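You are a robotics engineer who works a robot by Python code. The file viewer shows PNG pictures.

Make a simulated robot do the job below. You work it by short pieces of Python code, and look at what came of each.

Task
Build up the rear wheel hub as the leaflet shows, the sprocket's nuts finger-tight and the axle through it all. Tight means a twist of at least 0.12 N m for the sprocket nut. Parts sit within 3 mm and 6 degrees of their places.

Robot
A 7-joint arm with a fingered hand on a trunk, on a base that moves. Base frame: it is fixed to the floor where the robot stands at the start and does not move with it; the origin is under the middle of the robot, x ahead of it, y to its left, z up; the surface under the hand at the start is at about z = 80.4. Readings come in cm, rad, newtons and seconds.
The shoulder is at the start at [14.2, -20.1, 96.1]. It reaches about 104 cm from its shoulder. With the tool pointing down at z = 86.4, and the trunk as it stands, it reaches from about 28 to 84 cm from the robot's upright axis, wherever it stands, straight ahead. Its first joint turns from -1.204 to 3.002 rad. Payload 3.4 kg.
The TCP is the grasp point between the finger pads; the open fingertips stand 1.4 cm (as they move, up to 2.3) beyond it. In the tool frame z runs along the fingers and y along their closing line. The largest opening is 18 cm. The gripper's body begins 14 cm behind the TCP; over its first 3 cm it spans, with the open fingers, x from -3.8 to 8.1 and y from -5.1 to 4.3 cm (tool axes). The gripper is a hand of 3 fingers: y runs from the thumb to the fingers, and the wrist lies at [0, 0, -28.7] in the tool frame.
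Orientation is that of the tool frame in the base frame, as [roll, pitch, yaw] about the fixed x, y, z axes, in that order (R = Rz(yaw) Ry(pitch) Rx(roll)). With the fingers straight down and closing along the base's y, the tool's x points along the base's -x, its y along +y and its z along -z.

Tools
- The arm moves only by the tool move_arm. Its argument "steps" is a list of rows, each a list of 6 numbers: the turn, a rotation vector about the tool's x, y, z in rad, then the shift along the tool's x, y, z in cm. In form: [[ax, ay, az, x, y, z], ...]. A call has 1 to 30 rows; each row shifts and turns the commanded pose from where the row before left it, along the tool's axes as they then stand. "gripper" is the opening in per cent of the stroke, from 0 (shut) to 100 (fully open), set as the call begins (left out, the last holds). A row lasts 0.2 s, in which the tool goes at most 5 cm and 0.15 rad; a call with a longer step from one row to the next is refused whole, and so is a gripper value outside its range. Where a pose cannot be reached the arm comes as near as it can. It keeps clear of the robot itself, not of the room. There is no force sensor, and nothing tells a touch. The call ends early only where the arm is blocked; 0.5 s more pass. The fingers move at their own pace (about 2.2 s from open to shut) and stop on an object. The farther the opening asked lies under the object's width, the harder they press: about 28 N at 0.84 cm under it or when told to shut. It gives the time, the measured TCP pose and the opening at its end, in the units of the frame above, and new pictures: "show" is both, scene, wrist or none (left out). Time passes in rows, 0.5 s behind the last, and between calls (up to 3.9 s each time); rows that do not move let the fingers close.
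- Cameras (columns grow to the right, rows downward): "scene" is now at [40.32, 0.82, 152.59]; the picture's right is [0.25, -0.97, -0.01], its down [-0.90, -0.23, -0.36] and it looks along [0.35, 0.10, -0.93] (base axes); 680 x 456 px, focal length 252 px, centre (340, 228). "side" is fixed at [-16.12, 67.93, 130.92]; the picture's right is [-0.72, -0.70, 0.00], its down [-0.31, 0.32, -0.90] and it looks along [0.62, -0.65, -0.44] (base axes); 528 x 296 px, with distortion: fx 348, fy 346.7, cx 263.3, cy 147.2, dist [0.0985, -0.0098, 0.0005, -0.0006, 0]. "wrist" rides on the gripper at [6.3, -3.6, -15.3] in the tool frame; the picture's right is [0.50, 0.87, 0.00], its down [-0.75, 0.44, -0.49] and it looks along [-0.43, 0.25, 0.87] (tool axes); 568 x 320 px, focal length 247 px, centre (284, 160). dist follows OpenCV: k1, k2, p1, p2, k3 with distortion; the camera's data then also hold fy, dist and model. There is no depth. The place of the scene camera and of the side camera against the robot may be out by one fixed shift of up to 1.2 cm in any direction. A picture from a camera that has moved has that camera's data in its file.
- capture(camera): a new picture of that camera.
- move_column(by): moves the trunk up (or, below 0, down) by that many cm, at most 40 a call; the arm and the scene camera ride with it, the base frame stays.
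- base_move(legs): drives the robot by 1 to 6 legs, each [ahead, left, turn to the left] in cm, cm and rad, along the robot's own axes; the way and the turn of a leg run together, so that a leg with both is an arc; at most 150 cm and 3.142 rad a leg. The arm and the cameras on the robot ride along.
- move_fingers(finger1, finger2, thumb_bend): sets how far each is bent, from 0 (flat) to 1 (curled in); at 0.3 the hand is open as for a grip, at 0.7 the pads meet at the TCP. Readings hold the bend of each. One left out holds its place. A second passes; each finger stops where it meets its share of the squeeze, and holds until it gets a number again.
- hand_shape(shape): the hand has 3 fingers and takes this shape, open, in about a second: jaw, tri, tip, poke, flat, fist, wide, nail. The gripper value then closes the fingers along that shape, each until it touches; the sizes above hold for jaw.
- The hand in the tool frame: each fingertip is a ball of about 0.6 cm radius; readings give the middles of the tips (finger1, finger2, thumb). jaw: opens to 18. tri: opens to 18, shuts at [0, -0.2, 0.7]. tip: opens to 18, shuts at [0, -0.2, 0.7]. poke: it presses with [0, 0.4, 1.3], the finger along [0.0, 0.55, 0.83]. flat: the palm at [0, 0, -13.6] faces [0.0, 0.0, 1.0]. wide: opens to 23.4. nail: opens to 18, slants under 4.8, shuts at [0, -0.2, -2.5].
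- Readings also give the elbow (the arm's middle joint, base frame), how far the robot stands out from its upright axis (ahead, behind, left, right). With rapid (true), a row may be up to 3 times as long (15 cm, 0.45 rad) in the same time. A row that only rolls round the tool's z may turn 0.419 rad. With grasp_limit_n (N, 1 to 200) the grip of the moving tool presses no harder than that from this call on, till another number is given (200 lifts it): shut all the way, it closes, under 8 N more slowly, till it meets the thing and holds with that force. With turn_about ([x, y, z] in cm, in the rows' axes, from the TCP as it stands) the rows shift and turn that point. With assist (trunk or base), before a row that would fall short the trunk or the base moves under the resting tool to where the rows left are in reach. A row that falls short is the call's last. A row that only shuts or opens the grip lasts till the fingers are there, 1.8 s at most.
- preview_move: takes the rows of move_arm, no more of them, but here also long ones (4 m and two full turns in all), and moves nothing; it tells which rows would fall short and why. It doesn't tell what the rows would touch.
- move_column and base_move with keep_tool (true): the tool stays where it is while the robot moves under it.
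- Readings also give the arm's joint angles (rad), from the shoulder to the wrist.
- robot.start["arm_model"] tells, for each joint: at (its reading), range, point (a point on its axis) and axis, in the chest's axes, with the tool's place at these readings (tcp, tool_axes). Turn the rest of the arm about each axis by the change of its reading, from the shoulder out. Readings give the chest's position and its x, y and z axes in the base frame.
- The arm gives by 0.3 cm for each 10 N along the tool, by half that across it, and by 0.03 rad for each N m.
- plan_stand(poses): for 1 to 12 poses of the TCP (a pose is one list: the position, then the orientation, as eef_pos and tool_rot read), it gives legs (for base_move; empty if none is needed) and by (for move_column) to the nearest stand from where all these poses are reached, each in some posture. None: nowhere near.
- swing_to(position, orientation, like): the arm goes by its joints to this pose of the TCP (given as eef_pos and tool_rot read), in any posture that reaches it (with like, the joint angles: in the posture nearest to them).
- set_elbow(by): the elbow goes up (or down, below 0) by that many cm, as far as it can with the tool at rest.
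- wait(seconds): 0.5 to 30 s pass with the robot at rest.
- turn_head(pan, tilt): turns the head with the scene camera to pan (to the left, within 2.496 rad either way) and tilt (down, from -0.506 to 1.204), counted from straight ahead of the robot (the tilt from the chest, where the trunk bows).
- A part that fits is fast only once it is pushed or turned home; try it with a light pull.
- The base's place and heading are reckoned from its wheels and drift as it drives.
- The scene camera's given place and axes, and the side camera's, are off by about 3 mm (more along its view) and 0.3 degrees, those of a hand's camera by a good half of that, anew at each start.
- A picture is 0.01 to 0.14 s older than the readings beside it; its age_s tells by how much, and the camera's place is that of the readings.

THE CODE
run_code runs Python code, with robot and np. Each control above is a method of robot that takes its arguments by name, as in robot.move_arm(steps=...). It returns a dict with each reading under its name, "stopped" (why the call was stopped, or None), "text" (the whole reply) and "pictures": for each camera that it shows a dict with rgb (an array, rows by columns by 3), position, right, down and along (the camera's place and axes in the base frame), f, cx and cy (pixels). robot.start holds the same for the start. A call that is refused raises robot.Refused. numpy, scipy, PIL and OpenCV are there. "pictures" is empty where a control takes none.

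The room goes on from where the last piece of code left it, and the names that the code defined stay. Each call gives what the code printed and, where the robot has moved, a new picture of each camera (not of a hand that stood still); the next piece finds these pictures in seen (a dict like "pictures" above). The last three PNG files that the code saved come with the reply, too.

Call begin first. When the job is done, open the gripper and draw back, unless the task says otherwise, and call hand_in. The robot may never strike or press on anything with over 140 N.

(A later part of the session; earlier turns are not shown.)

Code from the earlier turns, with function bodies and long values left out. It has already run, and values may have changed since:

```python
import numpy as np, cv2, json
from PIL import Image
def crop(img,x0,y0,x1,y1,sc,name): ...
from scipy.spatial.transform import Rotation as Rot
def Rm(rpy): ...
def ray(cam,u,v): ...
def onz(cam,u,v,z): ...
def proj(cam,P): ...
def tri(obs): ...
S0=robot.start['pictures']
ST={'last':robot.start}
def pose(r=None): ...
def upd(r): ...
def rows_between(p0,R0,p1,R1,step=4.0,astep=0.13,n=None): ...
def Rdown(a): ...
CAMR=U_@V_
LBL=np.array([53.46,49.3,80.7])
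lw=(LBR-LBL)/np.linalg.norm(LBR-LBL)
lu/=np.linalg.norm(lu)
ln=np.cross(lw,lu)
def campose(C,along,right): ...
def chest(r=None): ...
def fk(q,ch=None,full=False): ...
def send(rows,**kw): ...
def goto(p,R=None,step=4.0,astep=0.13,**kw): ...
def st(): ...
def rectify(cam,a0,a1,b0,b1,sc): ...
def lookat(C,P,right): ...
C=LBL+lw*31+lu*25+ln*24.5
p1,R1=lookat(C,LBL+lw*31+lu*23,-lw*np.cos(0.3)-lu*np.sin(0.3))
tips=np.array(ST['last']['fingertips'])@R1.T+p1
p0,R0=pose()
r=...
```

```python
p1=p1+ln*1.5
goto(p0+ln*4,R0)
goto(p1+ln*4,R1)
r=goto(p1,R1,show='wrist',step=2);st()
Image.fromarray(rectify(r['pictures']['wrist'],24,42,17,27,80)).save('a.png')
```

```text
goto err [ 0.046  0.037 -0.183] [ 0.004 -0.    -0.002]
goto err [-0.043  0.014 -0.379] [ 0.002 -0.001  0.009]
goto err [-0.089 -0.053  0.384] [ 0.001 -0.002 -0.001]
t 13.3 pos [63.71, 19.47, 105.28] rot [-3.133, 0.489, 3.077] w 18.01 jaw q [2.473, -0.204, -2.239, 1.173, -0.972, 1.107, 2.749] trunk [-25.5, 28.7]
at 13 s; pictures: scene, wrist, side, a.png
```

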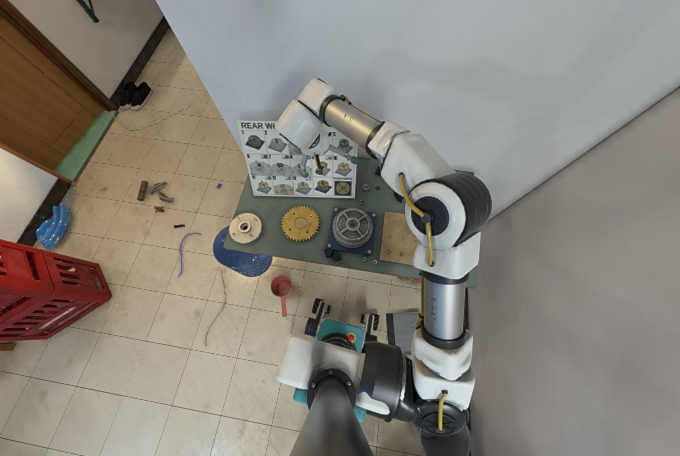

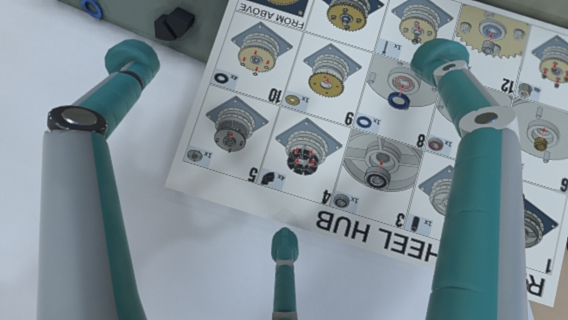

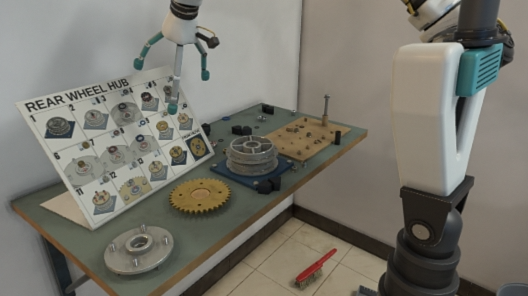

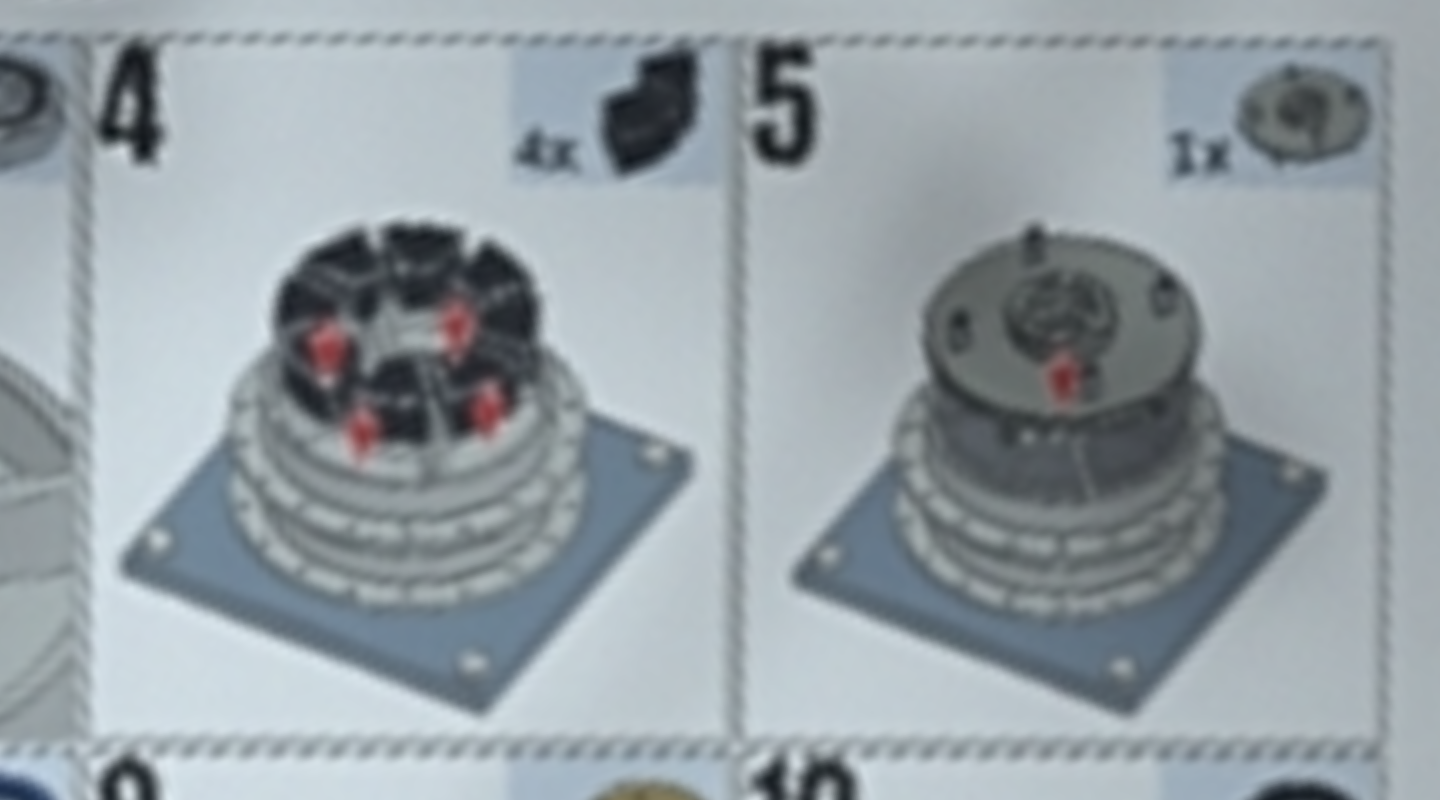

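```python
r=upd(robot.wait(seconds=1.0));st()
CMD={}
def sync():
    CMD['p'],CMD['R']=pose()
sync()
def mv(p=None,R=None,step=4.0,astep=0.13,hold=0,n=None,quiet=False,**kw):
    p0,R0=CMD['p'],CMD['R']
    p=p0.copy() if p is None else np.array(p,float); R=R0 if R is None else R
    rows=rows_between(p0,R0,p,R,step,astep,n)+[[0.]*6]*hold
    r=send(rows,**kw)
    CMD['p'],CMD['R']=p,R
    p2,R2=pose(); e=p2-p; er=Rot.from_matrix(R2@R.T).as_rotvec()
    if not quiet and (np.linalg.norm(e)>0.15 or np.linalg.norm(er)>0.012): print('mv err',e,er)
    return r
def err():
    p2,R2=pose(); return p2-CMD['p'],Rot.from_matrix(R2@CMD['R'].T).as_rotvec()
mv(CMD['p']+ln*5);st()
mv([50,5.7,108],Rdown(np.radians(45)),hold=3);st();print(err())
mv([48.6,5.7,100],Rdown(np.radians(135)),hold=3);st();print(err())
r=upd(robot.wait(seconds=1.0));st();print(err())
```

```text
t 14.3 pos [63.76, 19.47, 105.23] rot [-3.133, 0.489, 3.077] w 18.01 jaw q [2.473, -0.204, -2.239, 1.173, -0.972, 1.105, 2.749] trunk [-25.5, 28.7]
t 15.3 pos [59.53, 18.46, 107.74] rot [-3.135, 0.489, 3.077] w 18.01 jaw q [2.571, -0.152, -2.194, 1.311, -0.963, 1.117, 2.81] trunk [-25.5, 28.7]
t 17.7 pos [50.03, 5.84, 107.97] rot [3.138, -0.003, -2.361] w 18.01 jaw q [2.409, 0.244, -2.004, 1.477, -0.855, 1.461, 1.824] trunk [-25.5, 28.7]
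(array([ 0.03,  0.14, -0.03]), array([ 0.   ,  0.005, -0.005]))
t 21.3 pos [48.71, 5.79, 100.03] rot [3.137, 0.005, -0.787] w 18.01 jaw q [2.154, 0.298, -1.824, 1.593, -1.126, 1.468, 0.429] trunk [-25.5, 28.7]
(array([0.11, 0.09, 0.03]), array([ 0.   ,  0.007, -0.002]))
t 22.3 pos [48.73, 5.79, 100.03] rot [3.139, 0.005, -0.788] w 18.01 jaw q [2.154, 0.298, -1.824, 1.593, -1.126, 1.468, 0.429] trunk [-25.5, 28.7]
(array([0.13, 0.09, 0.03]), array([ 0.002,  0.005, -0.003]))
at 22 s; pictures: scene, wrist, side
```

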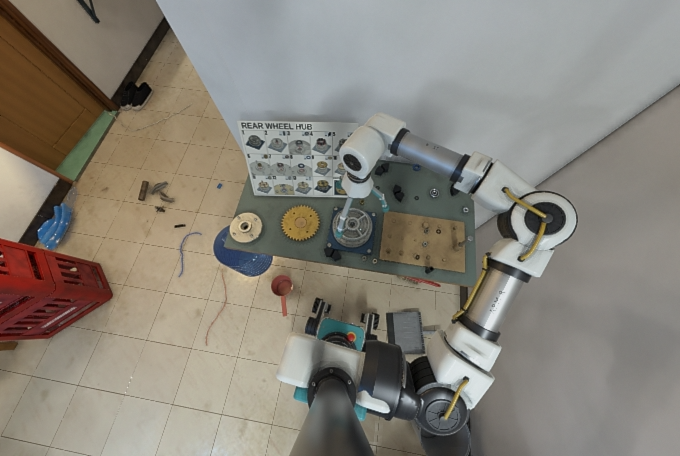

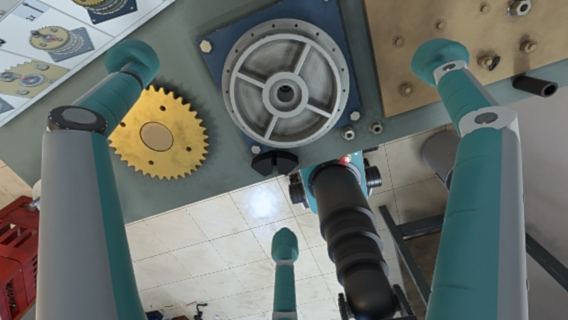

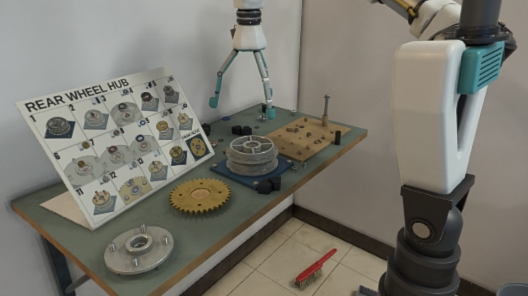

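```python
def grip(g,n=1,**kw):
    return upd(robot.move_arm(steps=[[0.]*6]*n,gripper=float(g),**kw))
SH={}
ims=[]
for shp in ['jaw','tri','tip','nail']:
    r=upd(robot.hand_shape(shape=shp))
    row=[]
    for g in [60,30,20,10,0]:
        r=grip(g,n=3,show='wrist')
        print(shp,g,r['width'],r['bend'],r['fingertips'])
        SH[shp,g]=r
        if g in(30,10,0): row.append(r['pictures']['wrist']['rgb'][40:320,114:454])
    ims.append(np.hstack(row))
Image.fromarray(np.vstack(ims)).save('a.png')
```

```text
jaw 60 10.81 [0.46, 0.46, 0.46] [[5.26, 3.12, 0.84], [-5.22, 3.16, 0.83], [-0.03, -6.03, 0.72]]
jaw 30 5.3 [0.58, 0.58, 0.59] [[2.94, 1.7, 0.67], [-2.86, 1.73, 0.67], [0.03, -3.23, 0.76]]
jaw 20 3.6 [0.62, 0.62, 0.62] [[2.02, 1.18, 0.7], [-1.93, 1.21, 0.76], [-0.03, -2.34, 0.68]]
jaw 10 1.86 [0.66, 0.66, 0.66] [[1.3, 0.62, 0.7], [-1.32, 0.67, 0.7], [-0.02, -1.49, 0.7]]
jaw 0 0.01 [0.7, 0.7, 0.71] [[0.41, 0.48, 0.7], [-0.43, 0.38, 0.68], [-0.11, -0.2, 0.56]]
tri 60 10.86 [0.46, 0.46, 0.46] [[5.2, 3.01, 0.76], [-5.27, 2.97, 0.71], [-0.03, -6.05, 0.71]]
tri 30 5.5 [0.58, 0.58, 0.58] [[2.84, 1.6, 0.78], [-2.95, 1.71, 0.72], [-0.03, -3.37, 0.76]]
tri 20 3.67 [0.62, 0.62, 0.62] [[2.09, 1.23, 0.62], [-2.12, 1.26, 0.67], [-0.11, -2.36, 0.76]]
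tri 10 1.88 [0.66, 0.66, 0.66] [[1.27, 0.78, 0.69], [-1.27, 0.83, 0.67], [-0.02, -1.41, 0.69]]
tri 0 0.0 [0.7, 0.7, 0.72] [[0.38, 0.34, 0.67], [-0.43, 0.27, 0.66], [0.0, -0.13, 0.45]]
tip 60 10.85 [0.46, 0.46, 0.46] [[5.19, 3.01, 0.69], [-5.2, 3.05, 0.7], [0.06, -6.03, 0.75]]
tip 30 5.29 [0.58, 0.58, 0.58] [[2.85, 1.63, 0.78], [-2.91, 1.66, 0.68], [-0.01, -3.34, 0.73]]
tip 20 3.48 [0.62, 0.62, 0.62] [[2.16, 1.21, 0.67], [-2.1, 1.26, 0.7], [0.03, -2.39, 0.72]]
tip 10 1.82 [0.66, 0.66, 0.66] [[1.26, 0.82, 0.66], [-1.48, 0.83, 0.75], [-0.04, -1.63, 0.76]]
tip 0 0.0 [0.71, 0.7, 0.73] [[0.32, 0.33, 0.65], [-0.38, 0.28, 0.71], [0.03, -0.19, 0.52]]
nail 60 10.86 [0.46, 0.46, 0.46] [[5.2, 2.98, 0.79], [-5.22, 3.01, 0.82], [0.06, -6.03, 0.79]]
nail 30 5.43 [0.61, 0.61, 0.48] [[2.81, 1.53, -1.62], [-2.97, 1.68, -1.59], [0.02, -3.43, -1.56]]
nail 20 3.55 [0.67, 0.67, 0.48] [[2.06, 1.23, -2.45], [-2.07, 1.12, -2.51], [-0.01, -2.41, -2.5]]
nail 10 1.85 [0.71, 0.71, 0.48] [[1.37, 0.84, -2.53], [-1.35, 0.77, -2.56], [-0.03, -1.57, -2.54]]
nail 0 0.01 [0.75, 0.75, 0.5] [[0.45, 0.37, -2.54], [-0.38, 0.31, -2.56], [0.01, -0.25, -2.57]]
at 58 s; pictures: scene, wrist, side, a.png
```

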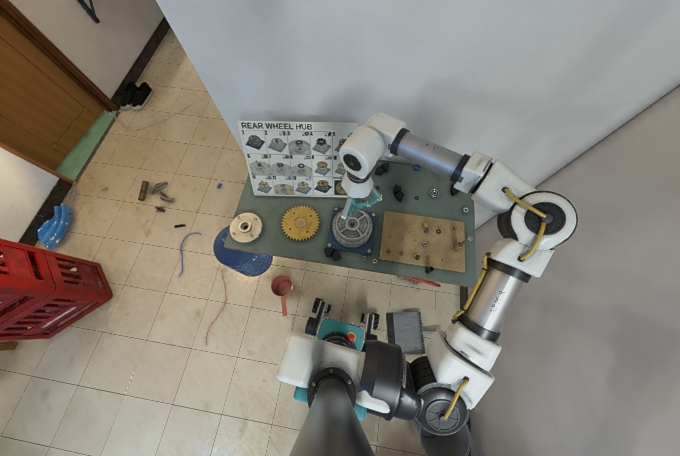

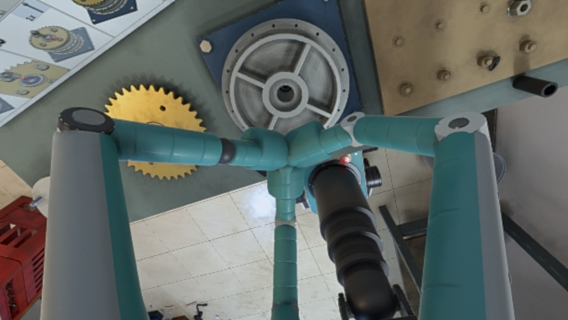

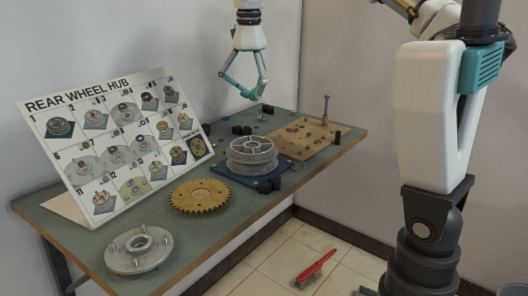

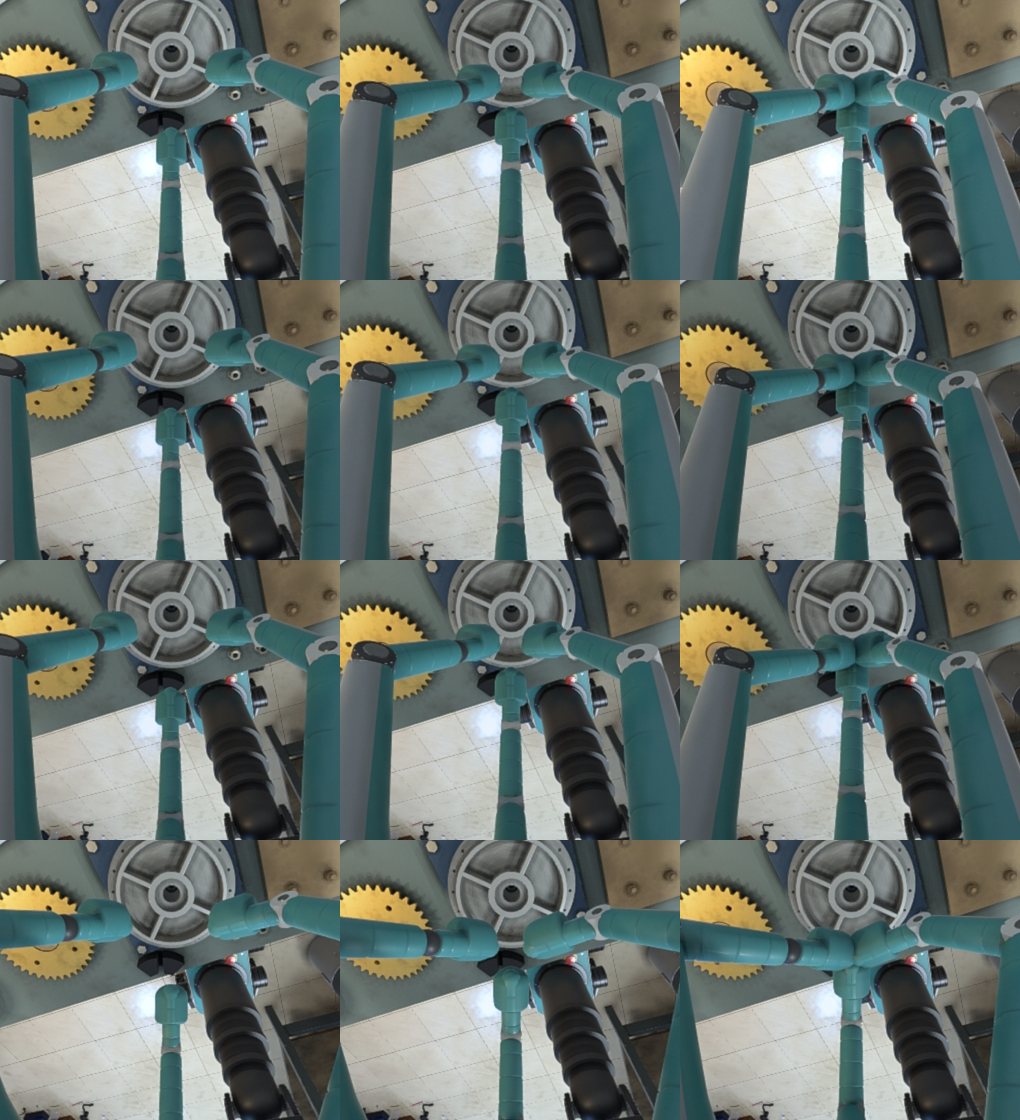

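```python
print({k:v for k,v in seen['scene'].items() if k!='rgb'})
p0,R0=CMD['p'],CMD['R']
def Rfrom(z,x):
    z=np.array(z,float);z/=np.linalg.norm(z);x=np.array(x,float);x-=z*(x@z);x/=np.linalg.norm(x);return np.stack([x,np.cross(z,x),z],1)
for p1,R1 in [([36,8,148],Rfrom([0,1,0],[0,0,1])),([36,8,148],Rfrom([0,1,0],[0,0,-1])),([38,8,140],Rfrom([0,1,0],[0.4,0,-1]))]:
    r=robot.preview_move(steps=rows_between(p0,R0,np.array([48,5,125.]),R0,n=3)+rows_between(np.array([48,5,125.]),R0,np.array(p1,float),R1,n=10));print(r['text'])
```

```text
{'position': array([ 13.62,   1.11, 175.01]), 'right': array([ 0.254, -0.967, -0.003]), 'down': array([-0.903, -0.235, -0.359]), 'along': array([ 0.347,  0.094, -0.933]), 'f': 252.2, 'cx': 340.0, 'cy': 228.0, 'age_s': 0.029}
every row is in reach
fingertips at the last pose, as now bent (base frame): [[36.3, 5.6, 148.4], [36.3, 5.6, 147.6], [35.7, 5.6, 148.0]]
every row is in reach
fingertips at the last pose, as now bent (base frame): [[35.7, 5.6, 147.6], [35.7, 5.6, 148.4], [36.3, 5.6, 148.0]]
every row is in reach
fingertips at the last pose, as now bent (base frame): [[37.9, 5.6, 139.5], [37.6, 5.6, 140.3], [38.3, 5.6, 140.1]]
at 58 s; pictures: scene, wrist, side
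```

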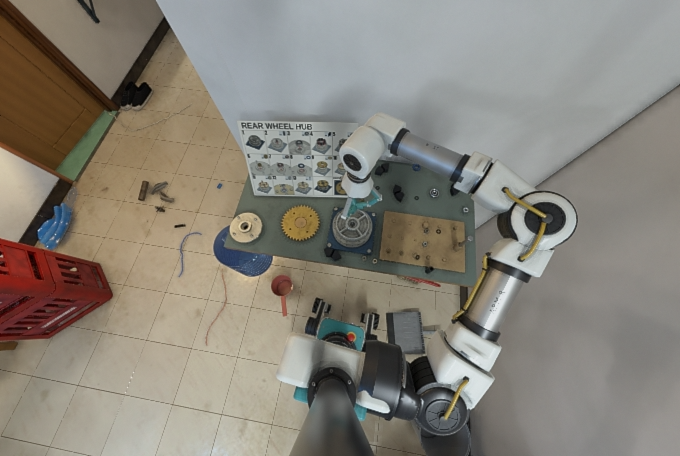

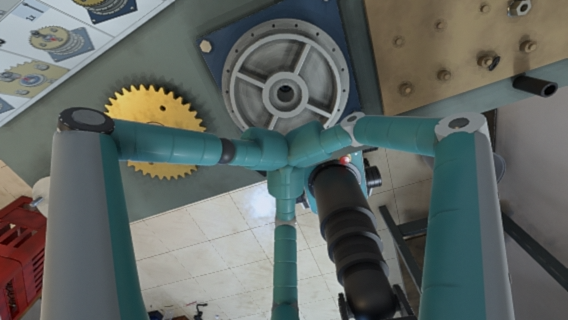

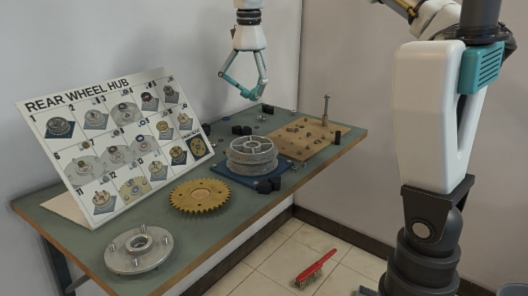

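```python
s1=seen['scene']
for u,v in [(461,290),(461,330)]: print('right wall skirting foot',onz(s1,u,v,0))
for u,v in [(475,378),(476,450)]: print('right wall skirting foot (start)',onz(S0['scene'],u,v,0))
for u,v in [(115,112),(105,95)]: print('back wall foot',onz(S0['scene'],u,v,0))
print('corner side',onz(S0['side'],292,217,0),onz(S0['side'],380,256,0),onz(S0['side'],185,296,0))
print('table corners',[onz(S0['side'],u,v,80.4) for u,v in [(11,203),(261,103),(367,130)]])
```

```text
right wall skirting foot [ 55.798 -72.081   0.   ]
right wall skirting foot [ 30.367 -74.27    0.   ]
right wall skirting foot (start) [ 32.941 -73.649   0.   ]
right wall skirting foot (start) [  2.248 -76.185   0.   ]
back wall foot [147.325 214.206   0.   ]
back wall foot [161.364 232.453   0.   ]
corner side [ 90.624 -67.361   0.   ] [ 37.757 -74.347   0.   ] [88.933 10.121  0.   ]
table corners [array([78.057, 57.731, 80.4  ]), array([ 87.934, -38.131,  80.4  ]), array([ 38.592, -43.027,  80.4  ])]
at 58 s; pictures: none, as the robot has not moved
```

```python
p1,R1=np.array([30,3,156.]),Rfrom([0,1,0],[0.65,0,-0.76])
p0,R0=CMD['p'],CMD['R']
pm=np.array([48,5,125.])
r=robot.preview_move(steps=rows_between(p0,R0,pm,R0,n=3)+rows_between(pm,R0,p1,R1,n=10));print(r['text'])
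if 'every row' in r['text']:
    mv(pm);mv(p1,R1,hold=2);st()
    def toolview(cam,r,sc=60,ys=(-7,5),zs=(-10,3)):
        p,R=pose(r)
        Z,Y=np.meshgrid(np.arange(zs[0],zs[1],1/sc),np.arange(ys[0],ys[1],1/sc))
        uv=proj(cam,p+Y[...,None]*R[:,1]+Z[...,None]*R[:,2]).astype(np.float32)
        im=cv2.remap(cam['rgb'],uv[...,0],uv[...,1],cv2.INTER_CUBIC).copy()
        for z in range(zs[0],zs[1]): cv2.line(im,(int((z-zs[0])*sc),0),(int((z-zs[0])*sc),im.shape[0]),(255,255,0) if z else (255,0,0),1)
        for y in range(ys[0],ys[1]): cv2.line(im,(0,int((y-ys[0])*sc)),(im.shape[1],int((y-ys[0])*sc)),(255,255,0) if y else (255,0,0),1)
        t=r['fingertips'][2];cv2.circle(im,(int((t[2]-zs[0])*sc),int((t[1]-ys[0])*sc)),int(0.6*sc),(255,0,255),1)
        return im
    r=grip(18,n=3,show='both'); a=toolview(r['pictures']['scene'],r);print(r['fingertips'])
    robot.hand_shape(shape='jaw');r=grip(18,n=3,show='both'); b=toolview(r['pictures']['scene'],r);print(r['fingertips'])
    Image.fromarray(np.hstack([a,b])).save('a.png')
```

```text
every row is in reach
fingertips at the last pose, as now bent (base frame): [[30.1, 0.7, 155.5], [29.5, 0.7, 156.1], [30.3, 0.7, 156.2]]
mv err [ 0.1  -0.07 -0.19] [ 0.     0.007 -0.003]
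mv err [ 0.26  0.12 -0.09] [-0.     0.002 -0.002]
t 63.9 pos [30.26, 3.12, 155.91] rot [-1.571, 0.865, -0.002] w 0.01 nail q [2.25, 0.923, -1.122, 1.843, -0.403, 0.744, 0.527] trunk [-25.5, 28.7]
[[1.88, 1.15, -2.49], [-1.98, 1.18, -2.46], [-0.01, -2.24, -2.5]]
[[1.92, 1.04, 0.64], [-1.84, 1.07, 0.7], [-0.05, -2.29, 0.72]]
at 69 s; pictures: scene, wrist, side, a.png
```

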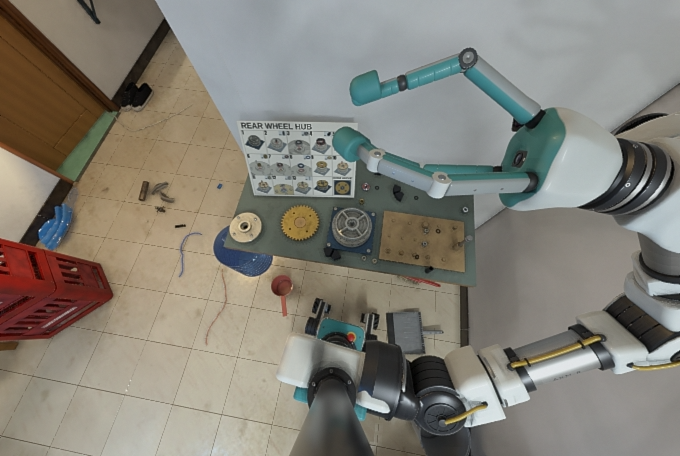

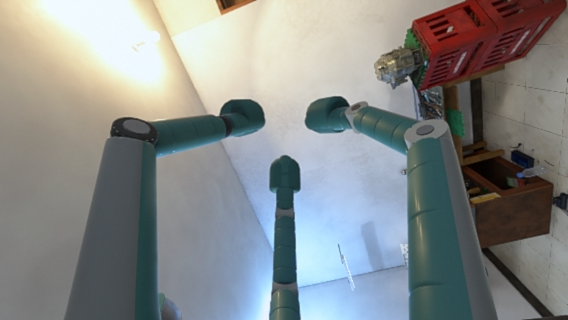

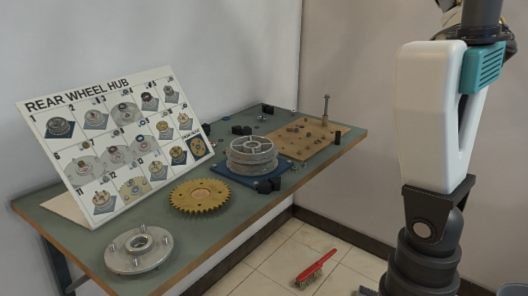

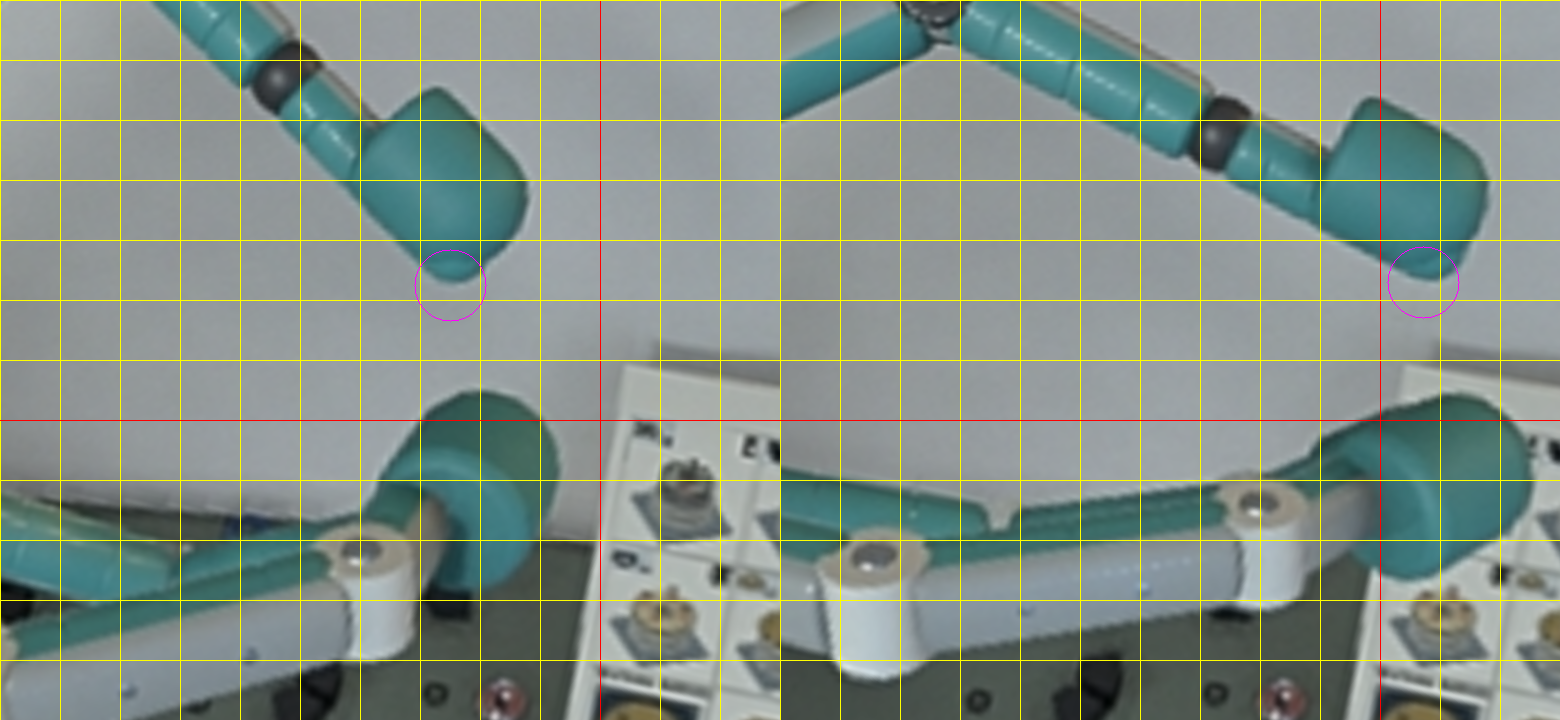

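```python
def go(p=None,R=None,tol=0.04,atol=0.004,it=2,**kw):
    """move, then correct from the settled reading"""
    p=CMD['p'].copy() if p is None else np.array(p,float); R=CMD['R'] if R is None else R
    show=kw.pop('show',None)
    r=mv(p,R,hold=2,quiet=True,**kw)
    for i in range(it):
        e,er=err()
        if r.get('stopped') or (np.linalg.norm(e)<tol and np.linalg.norm(er)<atol): break
        if np.linalg.norm(e)>1.0 or np.linalg.norm(er)>0.05: print('BIG ERR',e,er); break
        sync(); r=mv(p,R,hold=2,quiet=True)
    return r
def snap(cam='wrist',n=1):
    r=robot.capture(camera=cam); c=dict(r['pictures'][cam])
    if n>1:
        acc=c['rgb'].astype(np.float32)
        for i in range(n-1): acc+=robot.capture(camera=cam)['pictures'][cam]['rgb']
        c['rgb']=np.clip(acc/n+0.5,0,255).astype(np.uint8)
    c['tp'],c['tR']=pose(r) if 'eef_pos' in r else pose()
    c['tips']=ST['last']['fingertips']; c['q']=ST['last']['joint angles']
    return c
D=np.radians
mv([46,3,125],Rdown(D(135)),gripper=100.);
go([48.6,5.7,104]);st();print(err())
r=robot.capture(camera='wrist');print(r.keys(),r['text'])
CAL=[]
for a,z in [(135,104),(195,104),(255,104),(255,93),(195,93),(135,93),(75,93),(15,93),(15,104),(75,104)]:
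    p0,R0=CMD['p'],CMD['R']
    go([48.6,5.7,z],Rdown(D(a)));st();print(err())
    CAL.append(snap(n=2))
Image.fromarray(np.vstack([np.hstack([CAL[i]['rgb'] for i in r_]) for r_ in [(0,1,2),(3,4,5),(6,7,8)]])).save('a.png')
```

```text
mv err [-0.18  0.19 -0.04] [-0.005  0.005 -0.001]
t 76.4 pos [48.68, 5.78, 104.05] rot [-3.139, -0.002, -0.786] w 18.0 jaw q [2.224, 0.297, -1.812, 1.562, -1.066, 1.513, 0.405] trunk [-25.5, 28.7]
(array([0.08, 0.08, 0.05]), array([ 0.   , -0.003, -0.001]))
dict_keys(['stopped', 'text', 'taken', 'pictures']) taken
t 78.5 pos [48.69, 5.54, 103.94] rot [-3.138, 0.001, -0.784] w 18.0 jaw q [2.222, 0.302, -1.812, 1.564, -1.066, 1.513, 0.401] trunk [-25.5, 28.7]
(array([ 0.09, -0.16, -0.06]), array([ 0.003, -0.002,  0.001]))
t 82.3 pos [48.65, 5.71, 103.98] rot [3.138, 0.004, 0.26] w 18.0 jaw q [2.122, 0.302, -1.679, 1.546, -1.162, 1.613, -0.604] trunk [-25.5, 28.7]
(array([ 0.05,  0.01, -0.02]), array([-0.005,  0.003, -0.002]))
t 86.1 pos [48.64, 5.71, 104.0] rot [3.138, 0.005, 1.31] w 18.0 jaw q [2.011, 0.3, -1.559, 1.546, -1.264, 1.691, -1.616] trunk [-26.4, 27.9]
(array([0.04, 0.01, 0.  ]), array([-0.006, -0.002,  0.001]))
t 88.9 pos [48.75, 5.65, 93.05] rot [-3.14, -0.004, 1.311] w 18.0 jaw q [1.881, 0.328, -1.628, 1.644, -1.391, 1.559, -1.573] trunk [-25.6, 28.7]
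(array([ 0.15, -0.05,  0.05]), array([0.004, 0.001, 0.002]))
t 93.4 pos [48.65, 5.66, 92.99] rot [-3.137, -0.003, 0.263] w 18.0 jaw q [1.923, 0.325, -1.684, 1.646, -1.356, 1.515, -0.532] trunk [-25.6, 28.7]
(array([ 0.05, -0.04, -0.01]), array([ 0.005, -0.002,  0.001]))
t 97.3 pos [48.54, 5.63, 92.88] rot [3.139, -0.006, -0.786] w 18.0 jaw q [2.011, 0.309, -1.777, 1.648, -1.283, 1.452, 0.504] trunk [-25.1, 29.1]
(array([-0.06, -0.07, -0.12]), array([-0.006, -0.002, -0.001]))
t 101.5 pos [48.58, 5.77, 92.9] rot [-3.135, -0.002, -1.831] w 18.0 jaw q [2.122, 0.297, -1.876, 1.662, -1.194, 1.375, 1.527] trunk [-24.1, 30.1]
(array([-0.02,  0.07, -0.1 ]), array([-0.004, -0.006,  0.002]))
t 105.1 pos [48.78, 5.62, 93.04] rot [-3.141, -0.001, -2.879] w 18.0 jaw q [2.213, 0.274, -1.998, 1.665, -1.094, 1.283, 2.524] trunk [-24.1, 30.1]
(array([ 0.18, -0.08,  0.04]), array([-0.001,  0.001,  0.001]))
t 108.2 pos [48.51, 5.86, 103.97] rot [3.139, 0.003, -2.879] w 18.0 jaw q [2.311, 0.283, -1.911, 1.569, -0.981, 1.45, 2.457] trunk [-25.1, 29.2]
(array([-0.09,  0.16, -0.03]), array([ 0.003, -0.002,  0.001]))
t 112.1 pos [48.59, 5.6, 103.97] rot [-3.139, 0.003, -1.836] w 18.0 jaw q [2.201, 0.304, -1.765, 1.562, -1.094, 1.548, 1.471] trunk [-25.1, 29.2]
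(array([-0.01, -0.1 , -0.03]), array([ 0.002, -0.003, -0.003]))
at 112 s; pictures: scene, wrist, side, a.png
```

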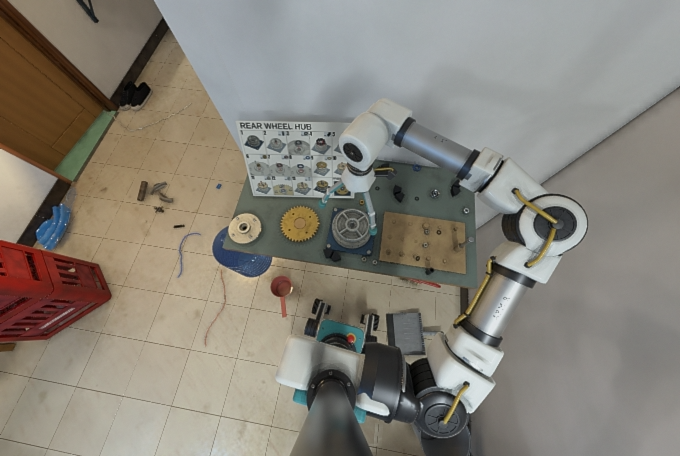

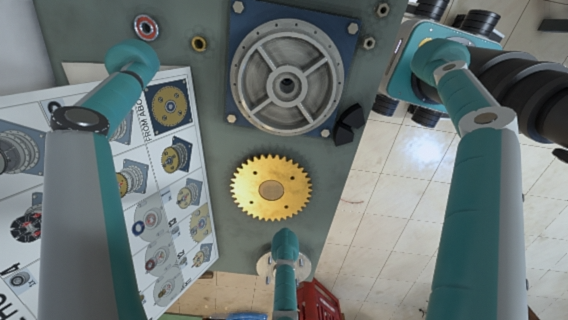

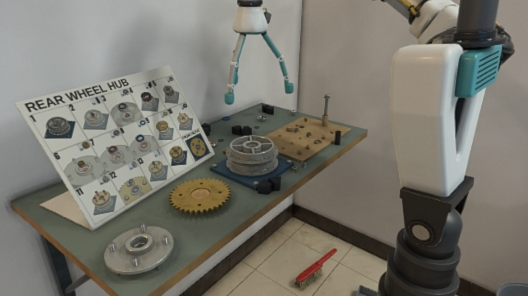

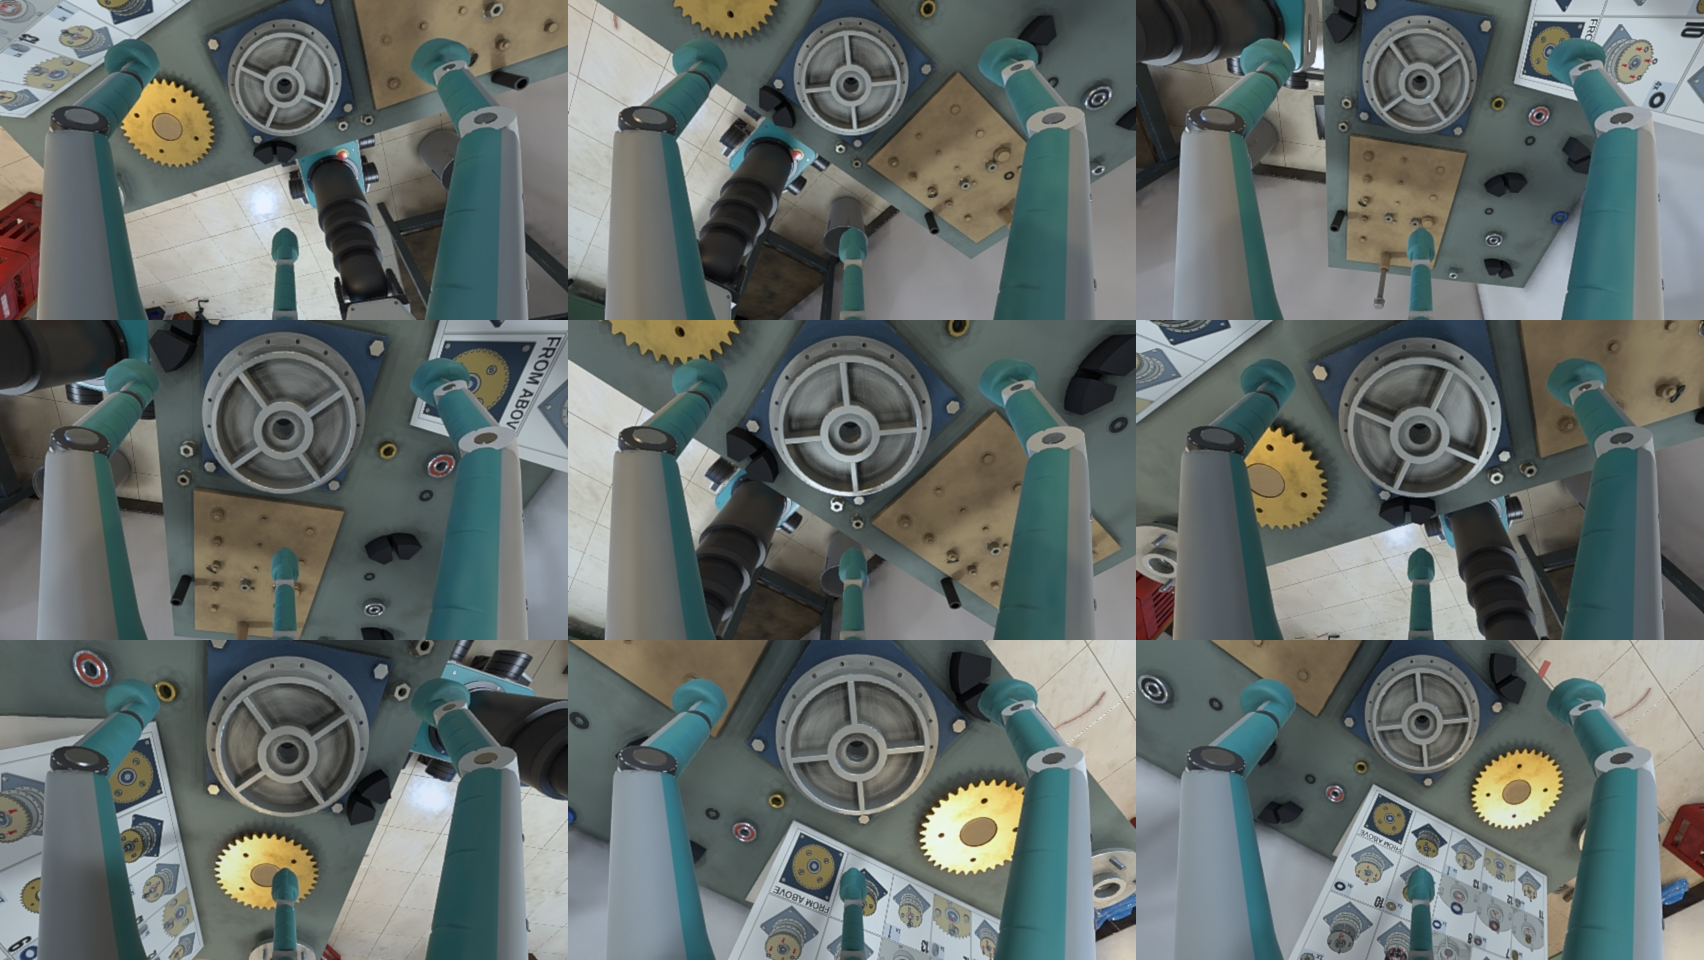

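```python
def top(cam,c,z,half=8,sc=40,grid=False):
    # top-down view: picture up = +x, picture left = +y
    n=int(2*half*sc); t=(np.arange(n)-n/2+0.5)/sc
    Yo,Xo=np.meshgrid(-t,-t)
    P=np.stack([c[0]+Xo,c[1]+Yo,np.full_like(Xo,z)],-1)
    uv=(proj(cam,P)-0.5).astype(np.float32)
    im=cv2.remap(cam['rgb'],uv[...,0],uv[...,1],cv2.INTER_CUBIC).copy()
    if grid:
        for k in np.arange(-int(half),int(half)+1):
            q=int(round(n/2+k*sc)); col=(255,0,0) if k==0 else (255,255,0)
            ov=im.copy();cv2.line(ov,(q,0),(q,n),col,1);cv2.line(ov,(0,q),(n,q),col,1);im=cv2.addWeighted(im,0.6,ov,0.4,0)
    return im
def save(ims,name='a.png',cols=None):
    if not isinstance(ims,list): ims=[ims]
    cols=cols or len(ims); ims=list(ims)
    while len(ims)%cols: ims.append(np.zeros_like(ims[0]))
    Image.fromarray(np.vstack([np.hstack(ims[i:i+cols]) for i in range(0,len(ims),cols)])).save(name)
save([top(CAL[i],(48.6,5.7),87.9,8,45,True) for i in (3,5,6,7)],cols=2)
for c in CAL:
    print(c['tR'].T@(c['position']-c['tp']), Rot.from_matrix(CAMR.T@c['tR'].T@np.stack([c['right'],c['down'],c['along']],1)).as_rotvec(),c['f'])
```

```text
[  6.113  -3.554 -15.373] [-0.     0.     0.002] 246.8
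[  6.241  -3.795 -15.189] [ 0.001  0.002 -0.001] 246.8
[  6.29   -3.776 -15.455] [ 0.002  0.001 -0.   ] 246.8
[  6.099  -3.781 -15.35 ] [0.002 0.002 0.   ] 246.8
[  6.181  -3.586 -15.285] [-0.     0.001 -0.001] 246.8
[  6.158  -3.655 -15.453] [-0.001 -0.     0.   ] 246.8
[  6.35   -3.574 -15.334] [-0.002 -0.     0.002] 246.8
[  6.421  -3.537 -15.231] [-0.001 -0.    -0.001] 246.8
[  6.42   -3.638 -15.409] [ 0.001 -0.001  0.001] 246.8
[  6.287  -3.583 -15.31 ] [ 0.001 -0.     0.001] 246.8
at 112 s; pictures: a.png
```

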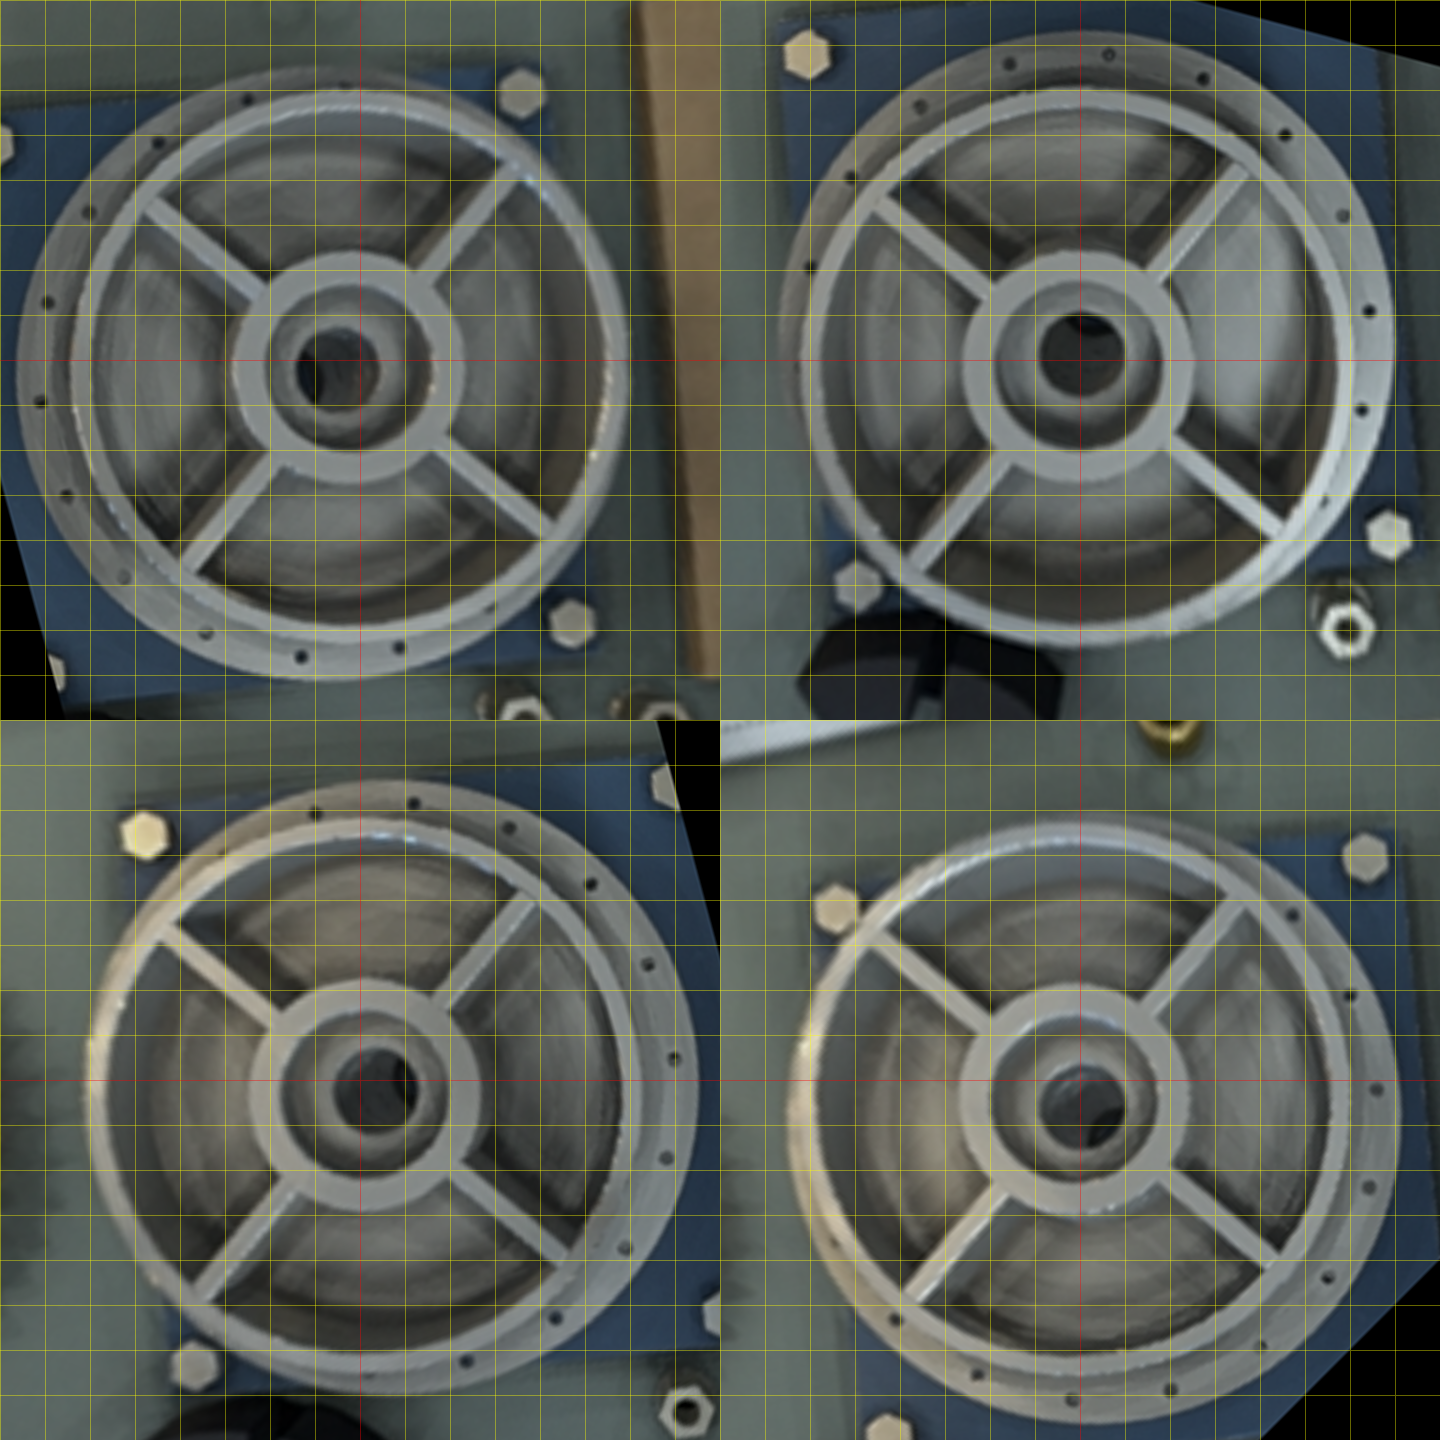

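```python
from scipy.optimize import least_squares
from scipy.ndimage import map_coordinates, gaussian_filter, gaussian_filter1d
def gray(c):
    return c['rgb'].astype(np.float32).mean(2)
def samp(img,uv):
    return map_coordinates(img,[uv[...,1]-0.5,uv[...,0]-0.5],order=3,mode='nearest')
def tealmask(c,dil=2):
    im=c['rgb'].astype(np.float32); m=((im[...,1]-im[...,0])>0.22*im[...,1]+3)&((im[...,2]-im[...,0])>0.2*im[...,1]+3)&(im[...,2]<1.25*im[...,1])
    m=cv2.morphologyEx(m.astype(np.uint8),cv2.MORPH_OPEN,np.ones((2,2),np.uint8))
    return cv2.dilate(m,np.ones((2*dil+1,2*dil+1),np.uint8))>0
def circ_edges(c,ctr,r,pol,rng=0.25,n=72,img=None,thr=3,ang=None,mask=None):
    """edge pixels of a level circle; pol=+1: brighter outward, -1 darker outward, 0 any"""
    img=gray(c) if img is None else img
    a=np.linspace(0,2*np.pi,n,endpoint=False) if ang is None else ang
    t=np.linspace(-rng,rng,41); d=np.stack([np.cos(a),np.sin(a),0*a],-1)
    P=np.array(ctr)+d[:,None,:]*(r+t)[None,:,None]; uv=proj(c,P)
    I=samp(img,uv); pl=np.linalg.norm(uv[:,1]-uv[:,0],axis=1)[:,None]
    G=np.gradient(I,axis=1)/pl; G=np.abs(G) if pol==0 else G*pol
    k=G.argmax(1); out=[]
    m=tealmask(c) if mask is None else mask
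    for i in range(len(a)):
        j=k[i]
        if j in(0,40) or G[i,j]<thr: continue
        u=uv[i,j]
        if not(2<u[0]<img.shape[1]-2 and 2<u[1]<img.shape[0]-2) or m[int(u[1]),int(u[0])]: continue
        den=G[i,j-1]-2*G[i,j]+G[i,j+1]; f=0.5*(G[i,j-1]-G[i,j+1])/den if den<0 else 0
        out.append(u+f*(uv[i,j+1]-uv[i,j]))
    return np.array(out).reshape(-1,2)
def backz(c,uv,z):
    uv=np.asarray(uv,float)
    d=np.array(c['along'])+((uv[...,0:1]-c['cx'])/c['f'])*np.array(c['right'])+((uv[...,1:2]-c['cy'])/c['f'])*np.array(c['down'])
    return np.array(c['position'])+d*((z-c['position'][2])/d[...,2:3])
def fit_circle(c,ctr,r,pol,rng=0.25,fixr=False,its=2,**kw):
    ctr=np.array(ctr,float)
    for it in range(its):
        uv=circ_edges(c,ctr,r,pol,rng,**kw)
        if len(uv)<8: return None
        P=backz(c,uv,ctr[2])[:,:2]
        f=lambda x:np.linalg.norm(P-x[:2],axis=1)-(r if fixr else x[2])
        s=least_squares(f,[ctr[0],ctr[1],r],loss='cauchy',f_scale=0.02)
        ctr=np.array([s.x[0],s.x[1],ctr[2]]); r=r if fixr else s.x[2]; rng=min(rng,0.15)
    return ctr,r,uv,np.median(np.abs(s.fun))
for c in CAL:
    o=[]
    f1=fit_circle(c,(48.45,5.75,87.9),2.55,-1,0.4,its=3); f2=fit_circle(c,f1[0],1.85,1,0.2); f3=fit_circle(c,f1[0],5.75,1,0.2)
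    print(*[(f[0][:2],round(f[1],3),len(f[2]),round(f[3],3)) for f in(f1,f2,f3)])
    c['f1'],c['f2'],c['f3']=f1,f2,f3
```

```text
(array([48.443,  5.633]), np.float64(2.584), 70, np.float64(0.013)) (array([48.455,  5.635]), np.float64(1.867), 72, np.float64(0.014)) (array([48.432,  5.626]), np.float64(5.714), 71, np.float64(0.013))
(array([48.573,  5.956]), np.float64(2.564), 70, np.float64(0.016)) (array([48.564,  5.948]), np.float64(1.867), 72, np.float64(0.011)) (array([48.559,  5.94 ]), np.float64(5.715), 70, np.float64(0.01))
(array([48.402,  5.985]), np.float64(2.59), 68, np.float64(0.017)) (array([48.385,  6.003]), np.float64(1.85), 72, np.float64(0.011)) (array([48.384,  5.989]), np.float64(5.73), 71, np.float64(0.013))
(array([48.428,  5.949]), np.float64(2.581), 69, np.float64(0.011)) (array([48.421,  5.957]), np.float64(1.86), 72, np.float64(0.007)) (array([48.419,  5.963]), np.float64(5.717), 71, np.float64(0.011))
(array([48.572,  5.833]), np.float64(2.561), 71, np.float64(0.017)) (array([48.56 ,  5.842]), np.float64(1.882), 72, np.float64(0.01)) (array([48.545,  5.835]), np.float64(5.711), 71, np.float64(0.009))
(array([48.461,  5.746]), np.float64(2.577), 68, np.float64(0.011)) (array([48.472,  5.728]), np.float64(1.881), 72, np.float64(0.007)) (array([48.458,  5.715]), np.float64(5.739), 72, np.float64(0.008))
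(array([48.265,  5.598]), np.float64(2.579), 69, np.float64(0.011)) (array([48.269,  5.596]), np.float64(1.867), 72, np.float64(0.007)) (array([48.252,  5.602]), np.float64(5.729), 71, np.float64(0.012))
(array([48.169,  5.828]), np.float64(2.571), 68, np.float64(0.007)) (array([48.159,  5.828]), np.float64(1.855), 72, np.float64(0.008)) (array([48.15 ,  5.839]), np.float64(5.706), 72, np.float64(0.013))
(array([48.011,  5.794]), np.float64(2.598), 68, np.float64(0.012)) (array([48.   ,  5.796]), np.float64(1.858), 72, np.float64(0.012)) (array([48.005,  5.815]), np.float64(5.727), 70, np.float64(0.012))
(array([48.252,  5.539]), np.float64(2.581), 67, np.float64(0.011)) (array([48.25 ,  5.538]), np.float64(1.862), 72, np.float64(0.011)) (array([48.24 ,  5.543]), np.float64(5.719), 70, np.float64(0.013))
at 112 s; pictures: none, as the robot has not moved
```

```python
def line_edges(c,A,B,N,pol,rng=0.2,n=14,img=None,thr=2.5,mask=None):
    img=gray(c) if img is None else img
    s=np.linspace(0,1,n);t=np.linspace(-rng,rng,41)
    P=(np.array(A)+s[:,None]*(np.array(B)-np.array(A)))[:,None,:]+t[None,:,None]*np.array(N); uv=proj(c,P)
    I=samp(img,uv); pl=np.linalg.norm(uv[:,1]-uv[:,0],axis=1)[:,None]
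    G=np.gradient(I,axis=1)/pl; G=np.abs(G) if pol==0 else G*pol
    k=G.argmax(1);out=[];m=tealmask(c) if mask is None else mask
    for i in range(n):
        j=k[i]
        if j in(0,40) or G[i,j]<thr: continue
        u=uv[i,j]
        if not(2<u[0]<img.shape[1]-2 and 2<u[1]<img.shape[0]-2) or m[int(u[1]),int(u[0])]: continue
        den=G[i,j-1]-2*G[i,j]+G[i,j+1]; f=0.5*(G[i,j-1]-G[i,j+1])/den if den<0 else 0
        out.append(u+f*(uv[i,j+1]-uv[i,j]))
    return np.array(out).reshape(-1,2)
def px2w(ctr,half,sc,u,v): return np.array([ctr[0]+half-v/sc,ctr[1]+half-u/sc])
def obs(i,u,v):
    p=px2w((48.6,5.7),8,45,u,v); p=p-(0)
    uv=proj(CAL[i],[p[0],p[1],87.9]); return (CAL[i],uv[0],uv[1])
def shifted(c,d):
    c=dict(c);c['position']=c['position']+np.array(d);return c
H0=np.array([48.36,5.79,87.9])
for c in CAL: c['s']=shifted(c,H0-c['f1'][0])
def obs2(i,u,v):
    _,a,b=obs(i,u,v);return (CAL[i]['s'],a,b)
print(tri([obs2(5,807-720,54),obs2(6,145,835-720),obs2(7,836-720,909-720)]))
print(tri([obs2(5,1389-720,535),obs2(3,572,623)]))
print(tri([obs2(5,1369-720,311),obs2(6,674,1059-720),obs2(7,1377-720,1090-720)]))
print(tri([obs2(3,248,100),obs2(5,1010-720,64),obs2(6,315,813-720)]))
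print(np.degrees(np.arctan2(*(px2w((48.6,5.7),8,45,155,207)-px2w((48.6,5.7),8,45,545,528))[::-1])))
```

```text
(array([55.27 , 14.208, 81.759]), [array([-0.4,  0.3]), array([-0. ,  0.1]), array([-0.3, -0.3])])
(array([41.498, -2.584, 81.871]), [array([-0.4, -0.3]), array([-0.4,  0.3])])
(array([49.039, -1.095, 85.964]), [array([-0.3,  0.1]), array([ 0.1, -0. ]), array([-0.2, -0.1])])
(array([55.038,  7.63 , 85.964]), [array([ 0., -0.]), array([-0.1,  0.2]), array([-0.1, -0.2])])
50.54299208750408
at 112 s; pictures: none, as the robot has not moved
```

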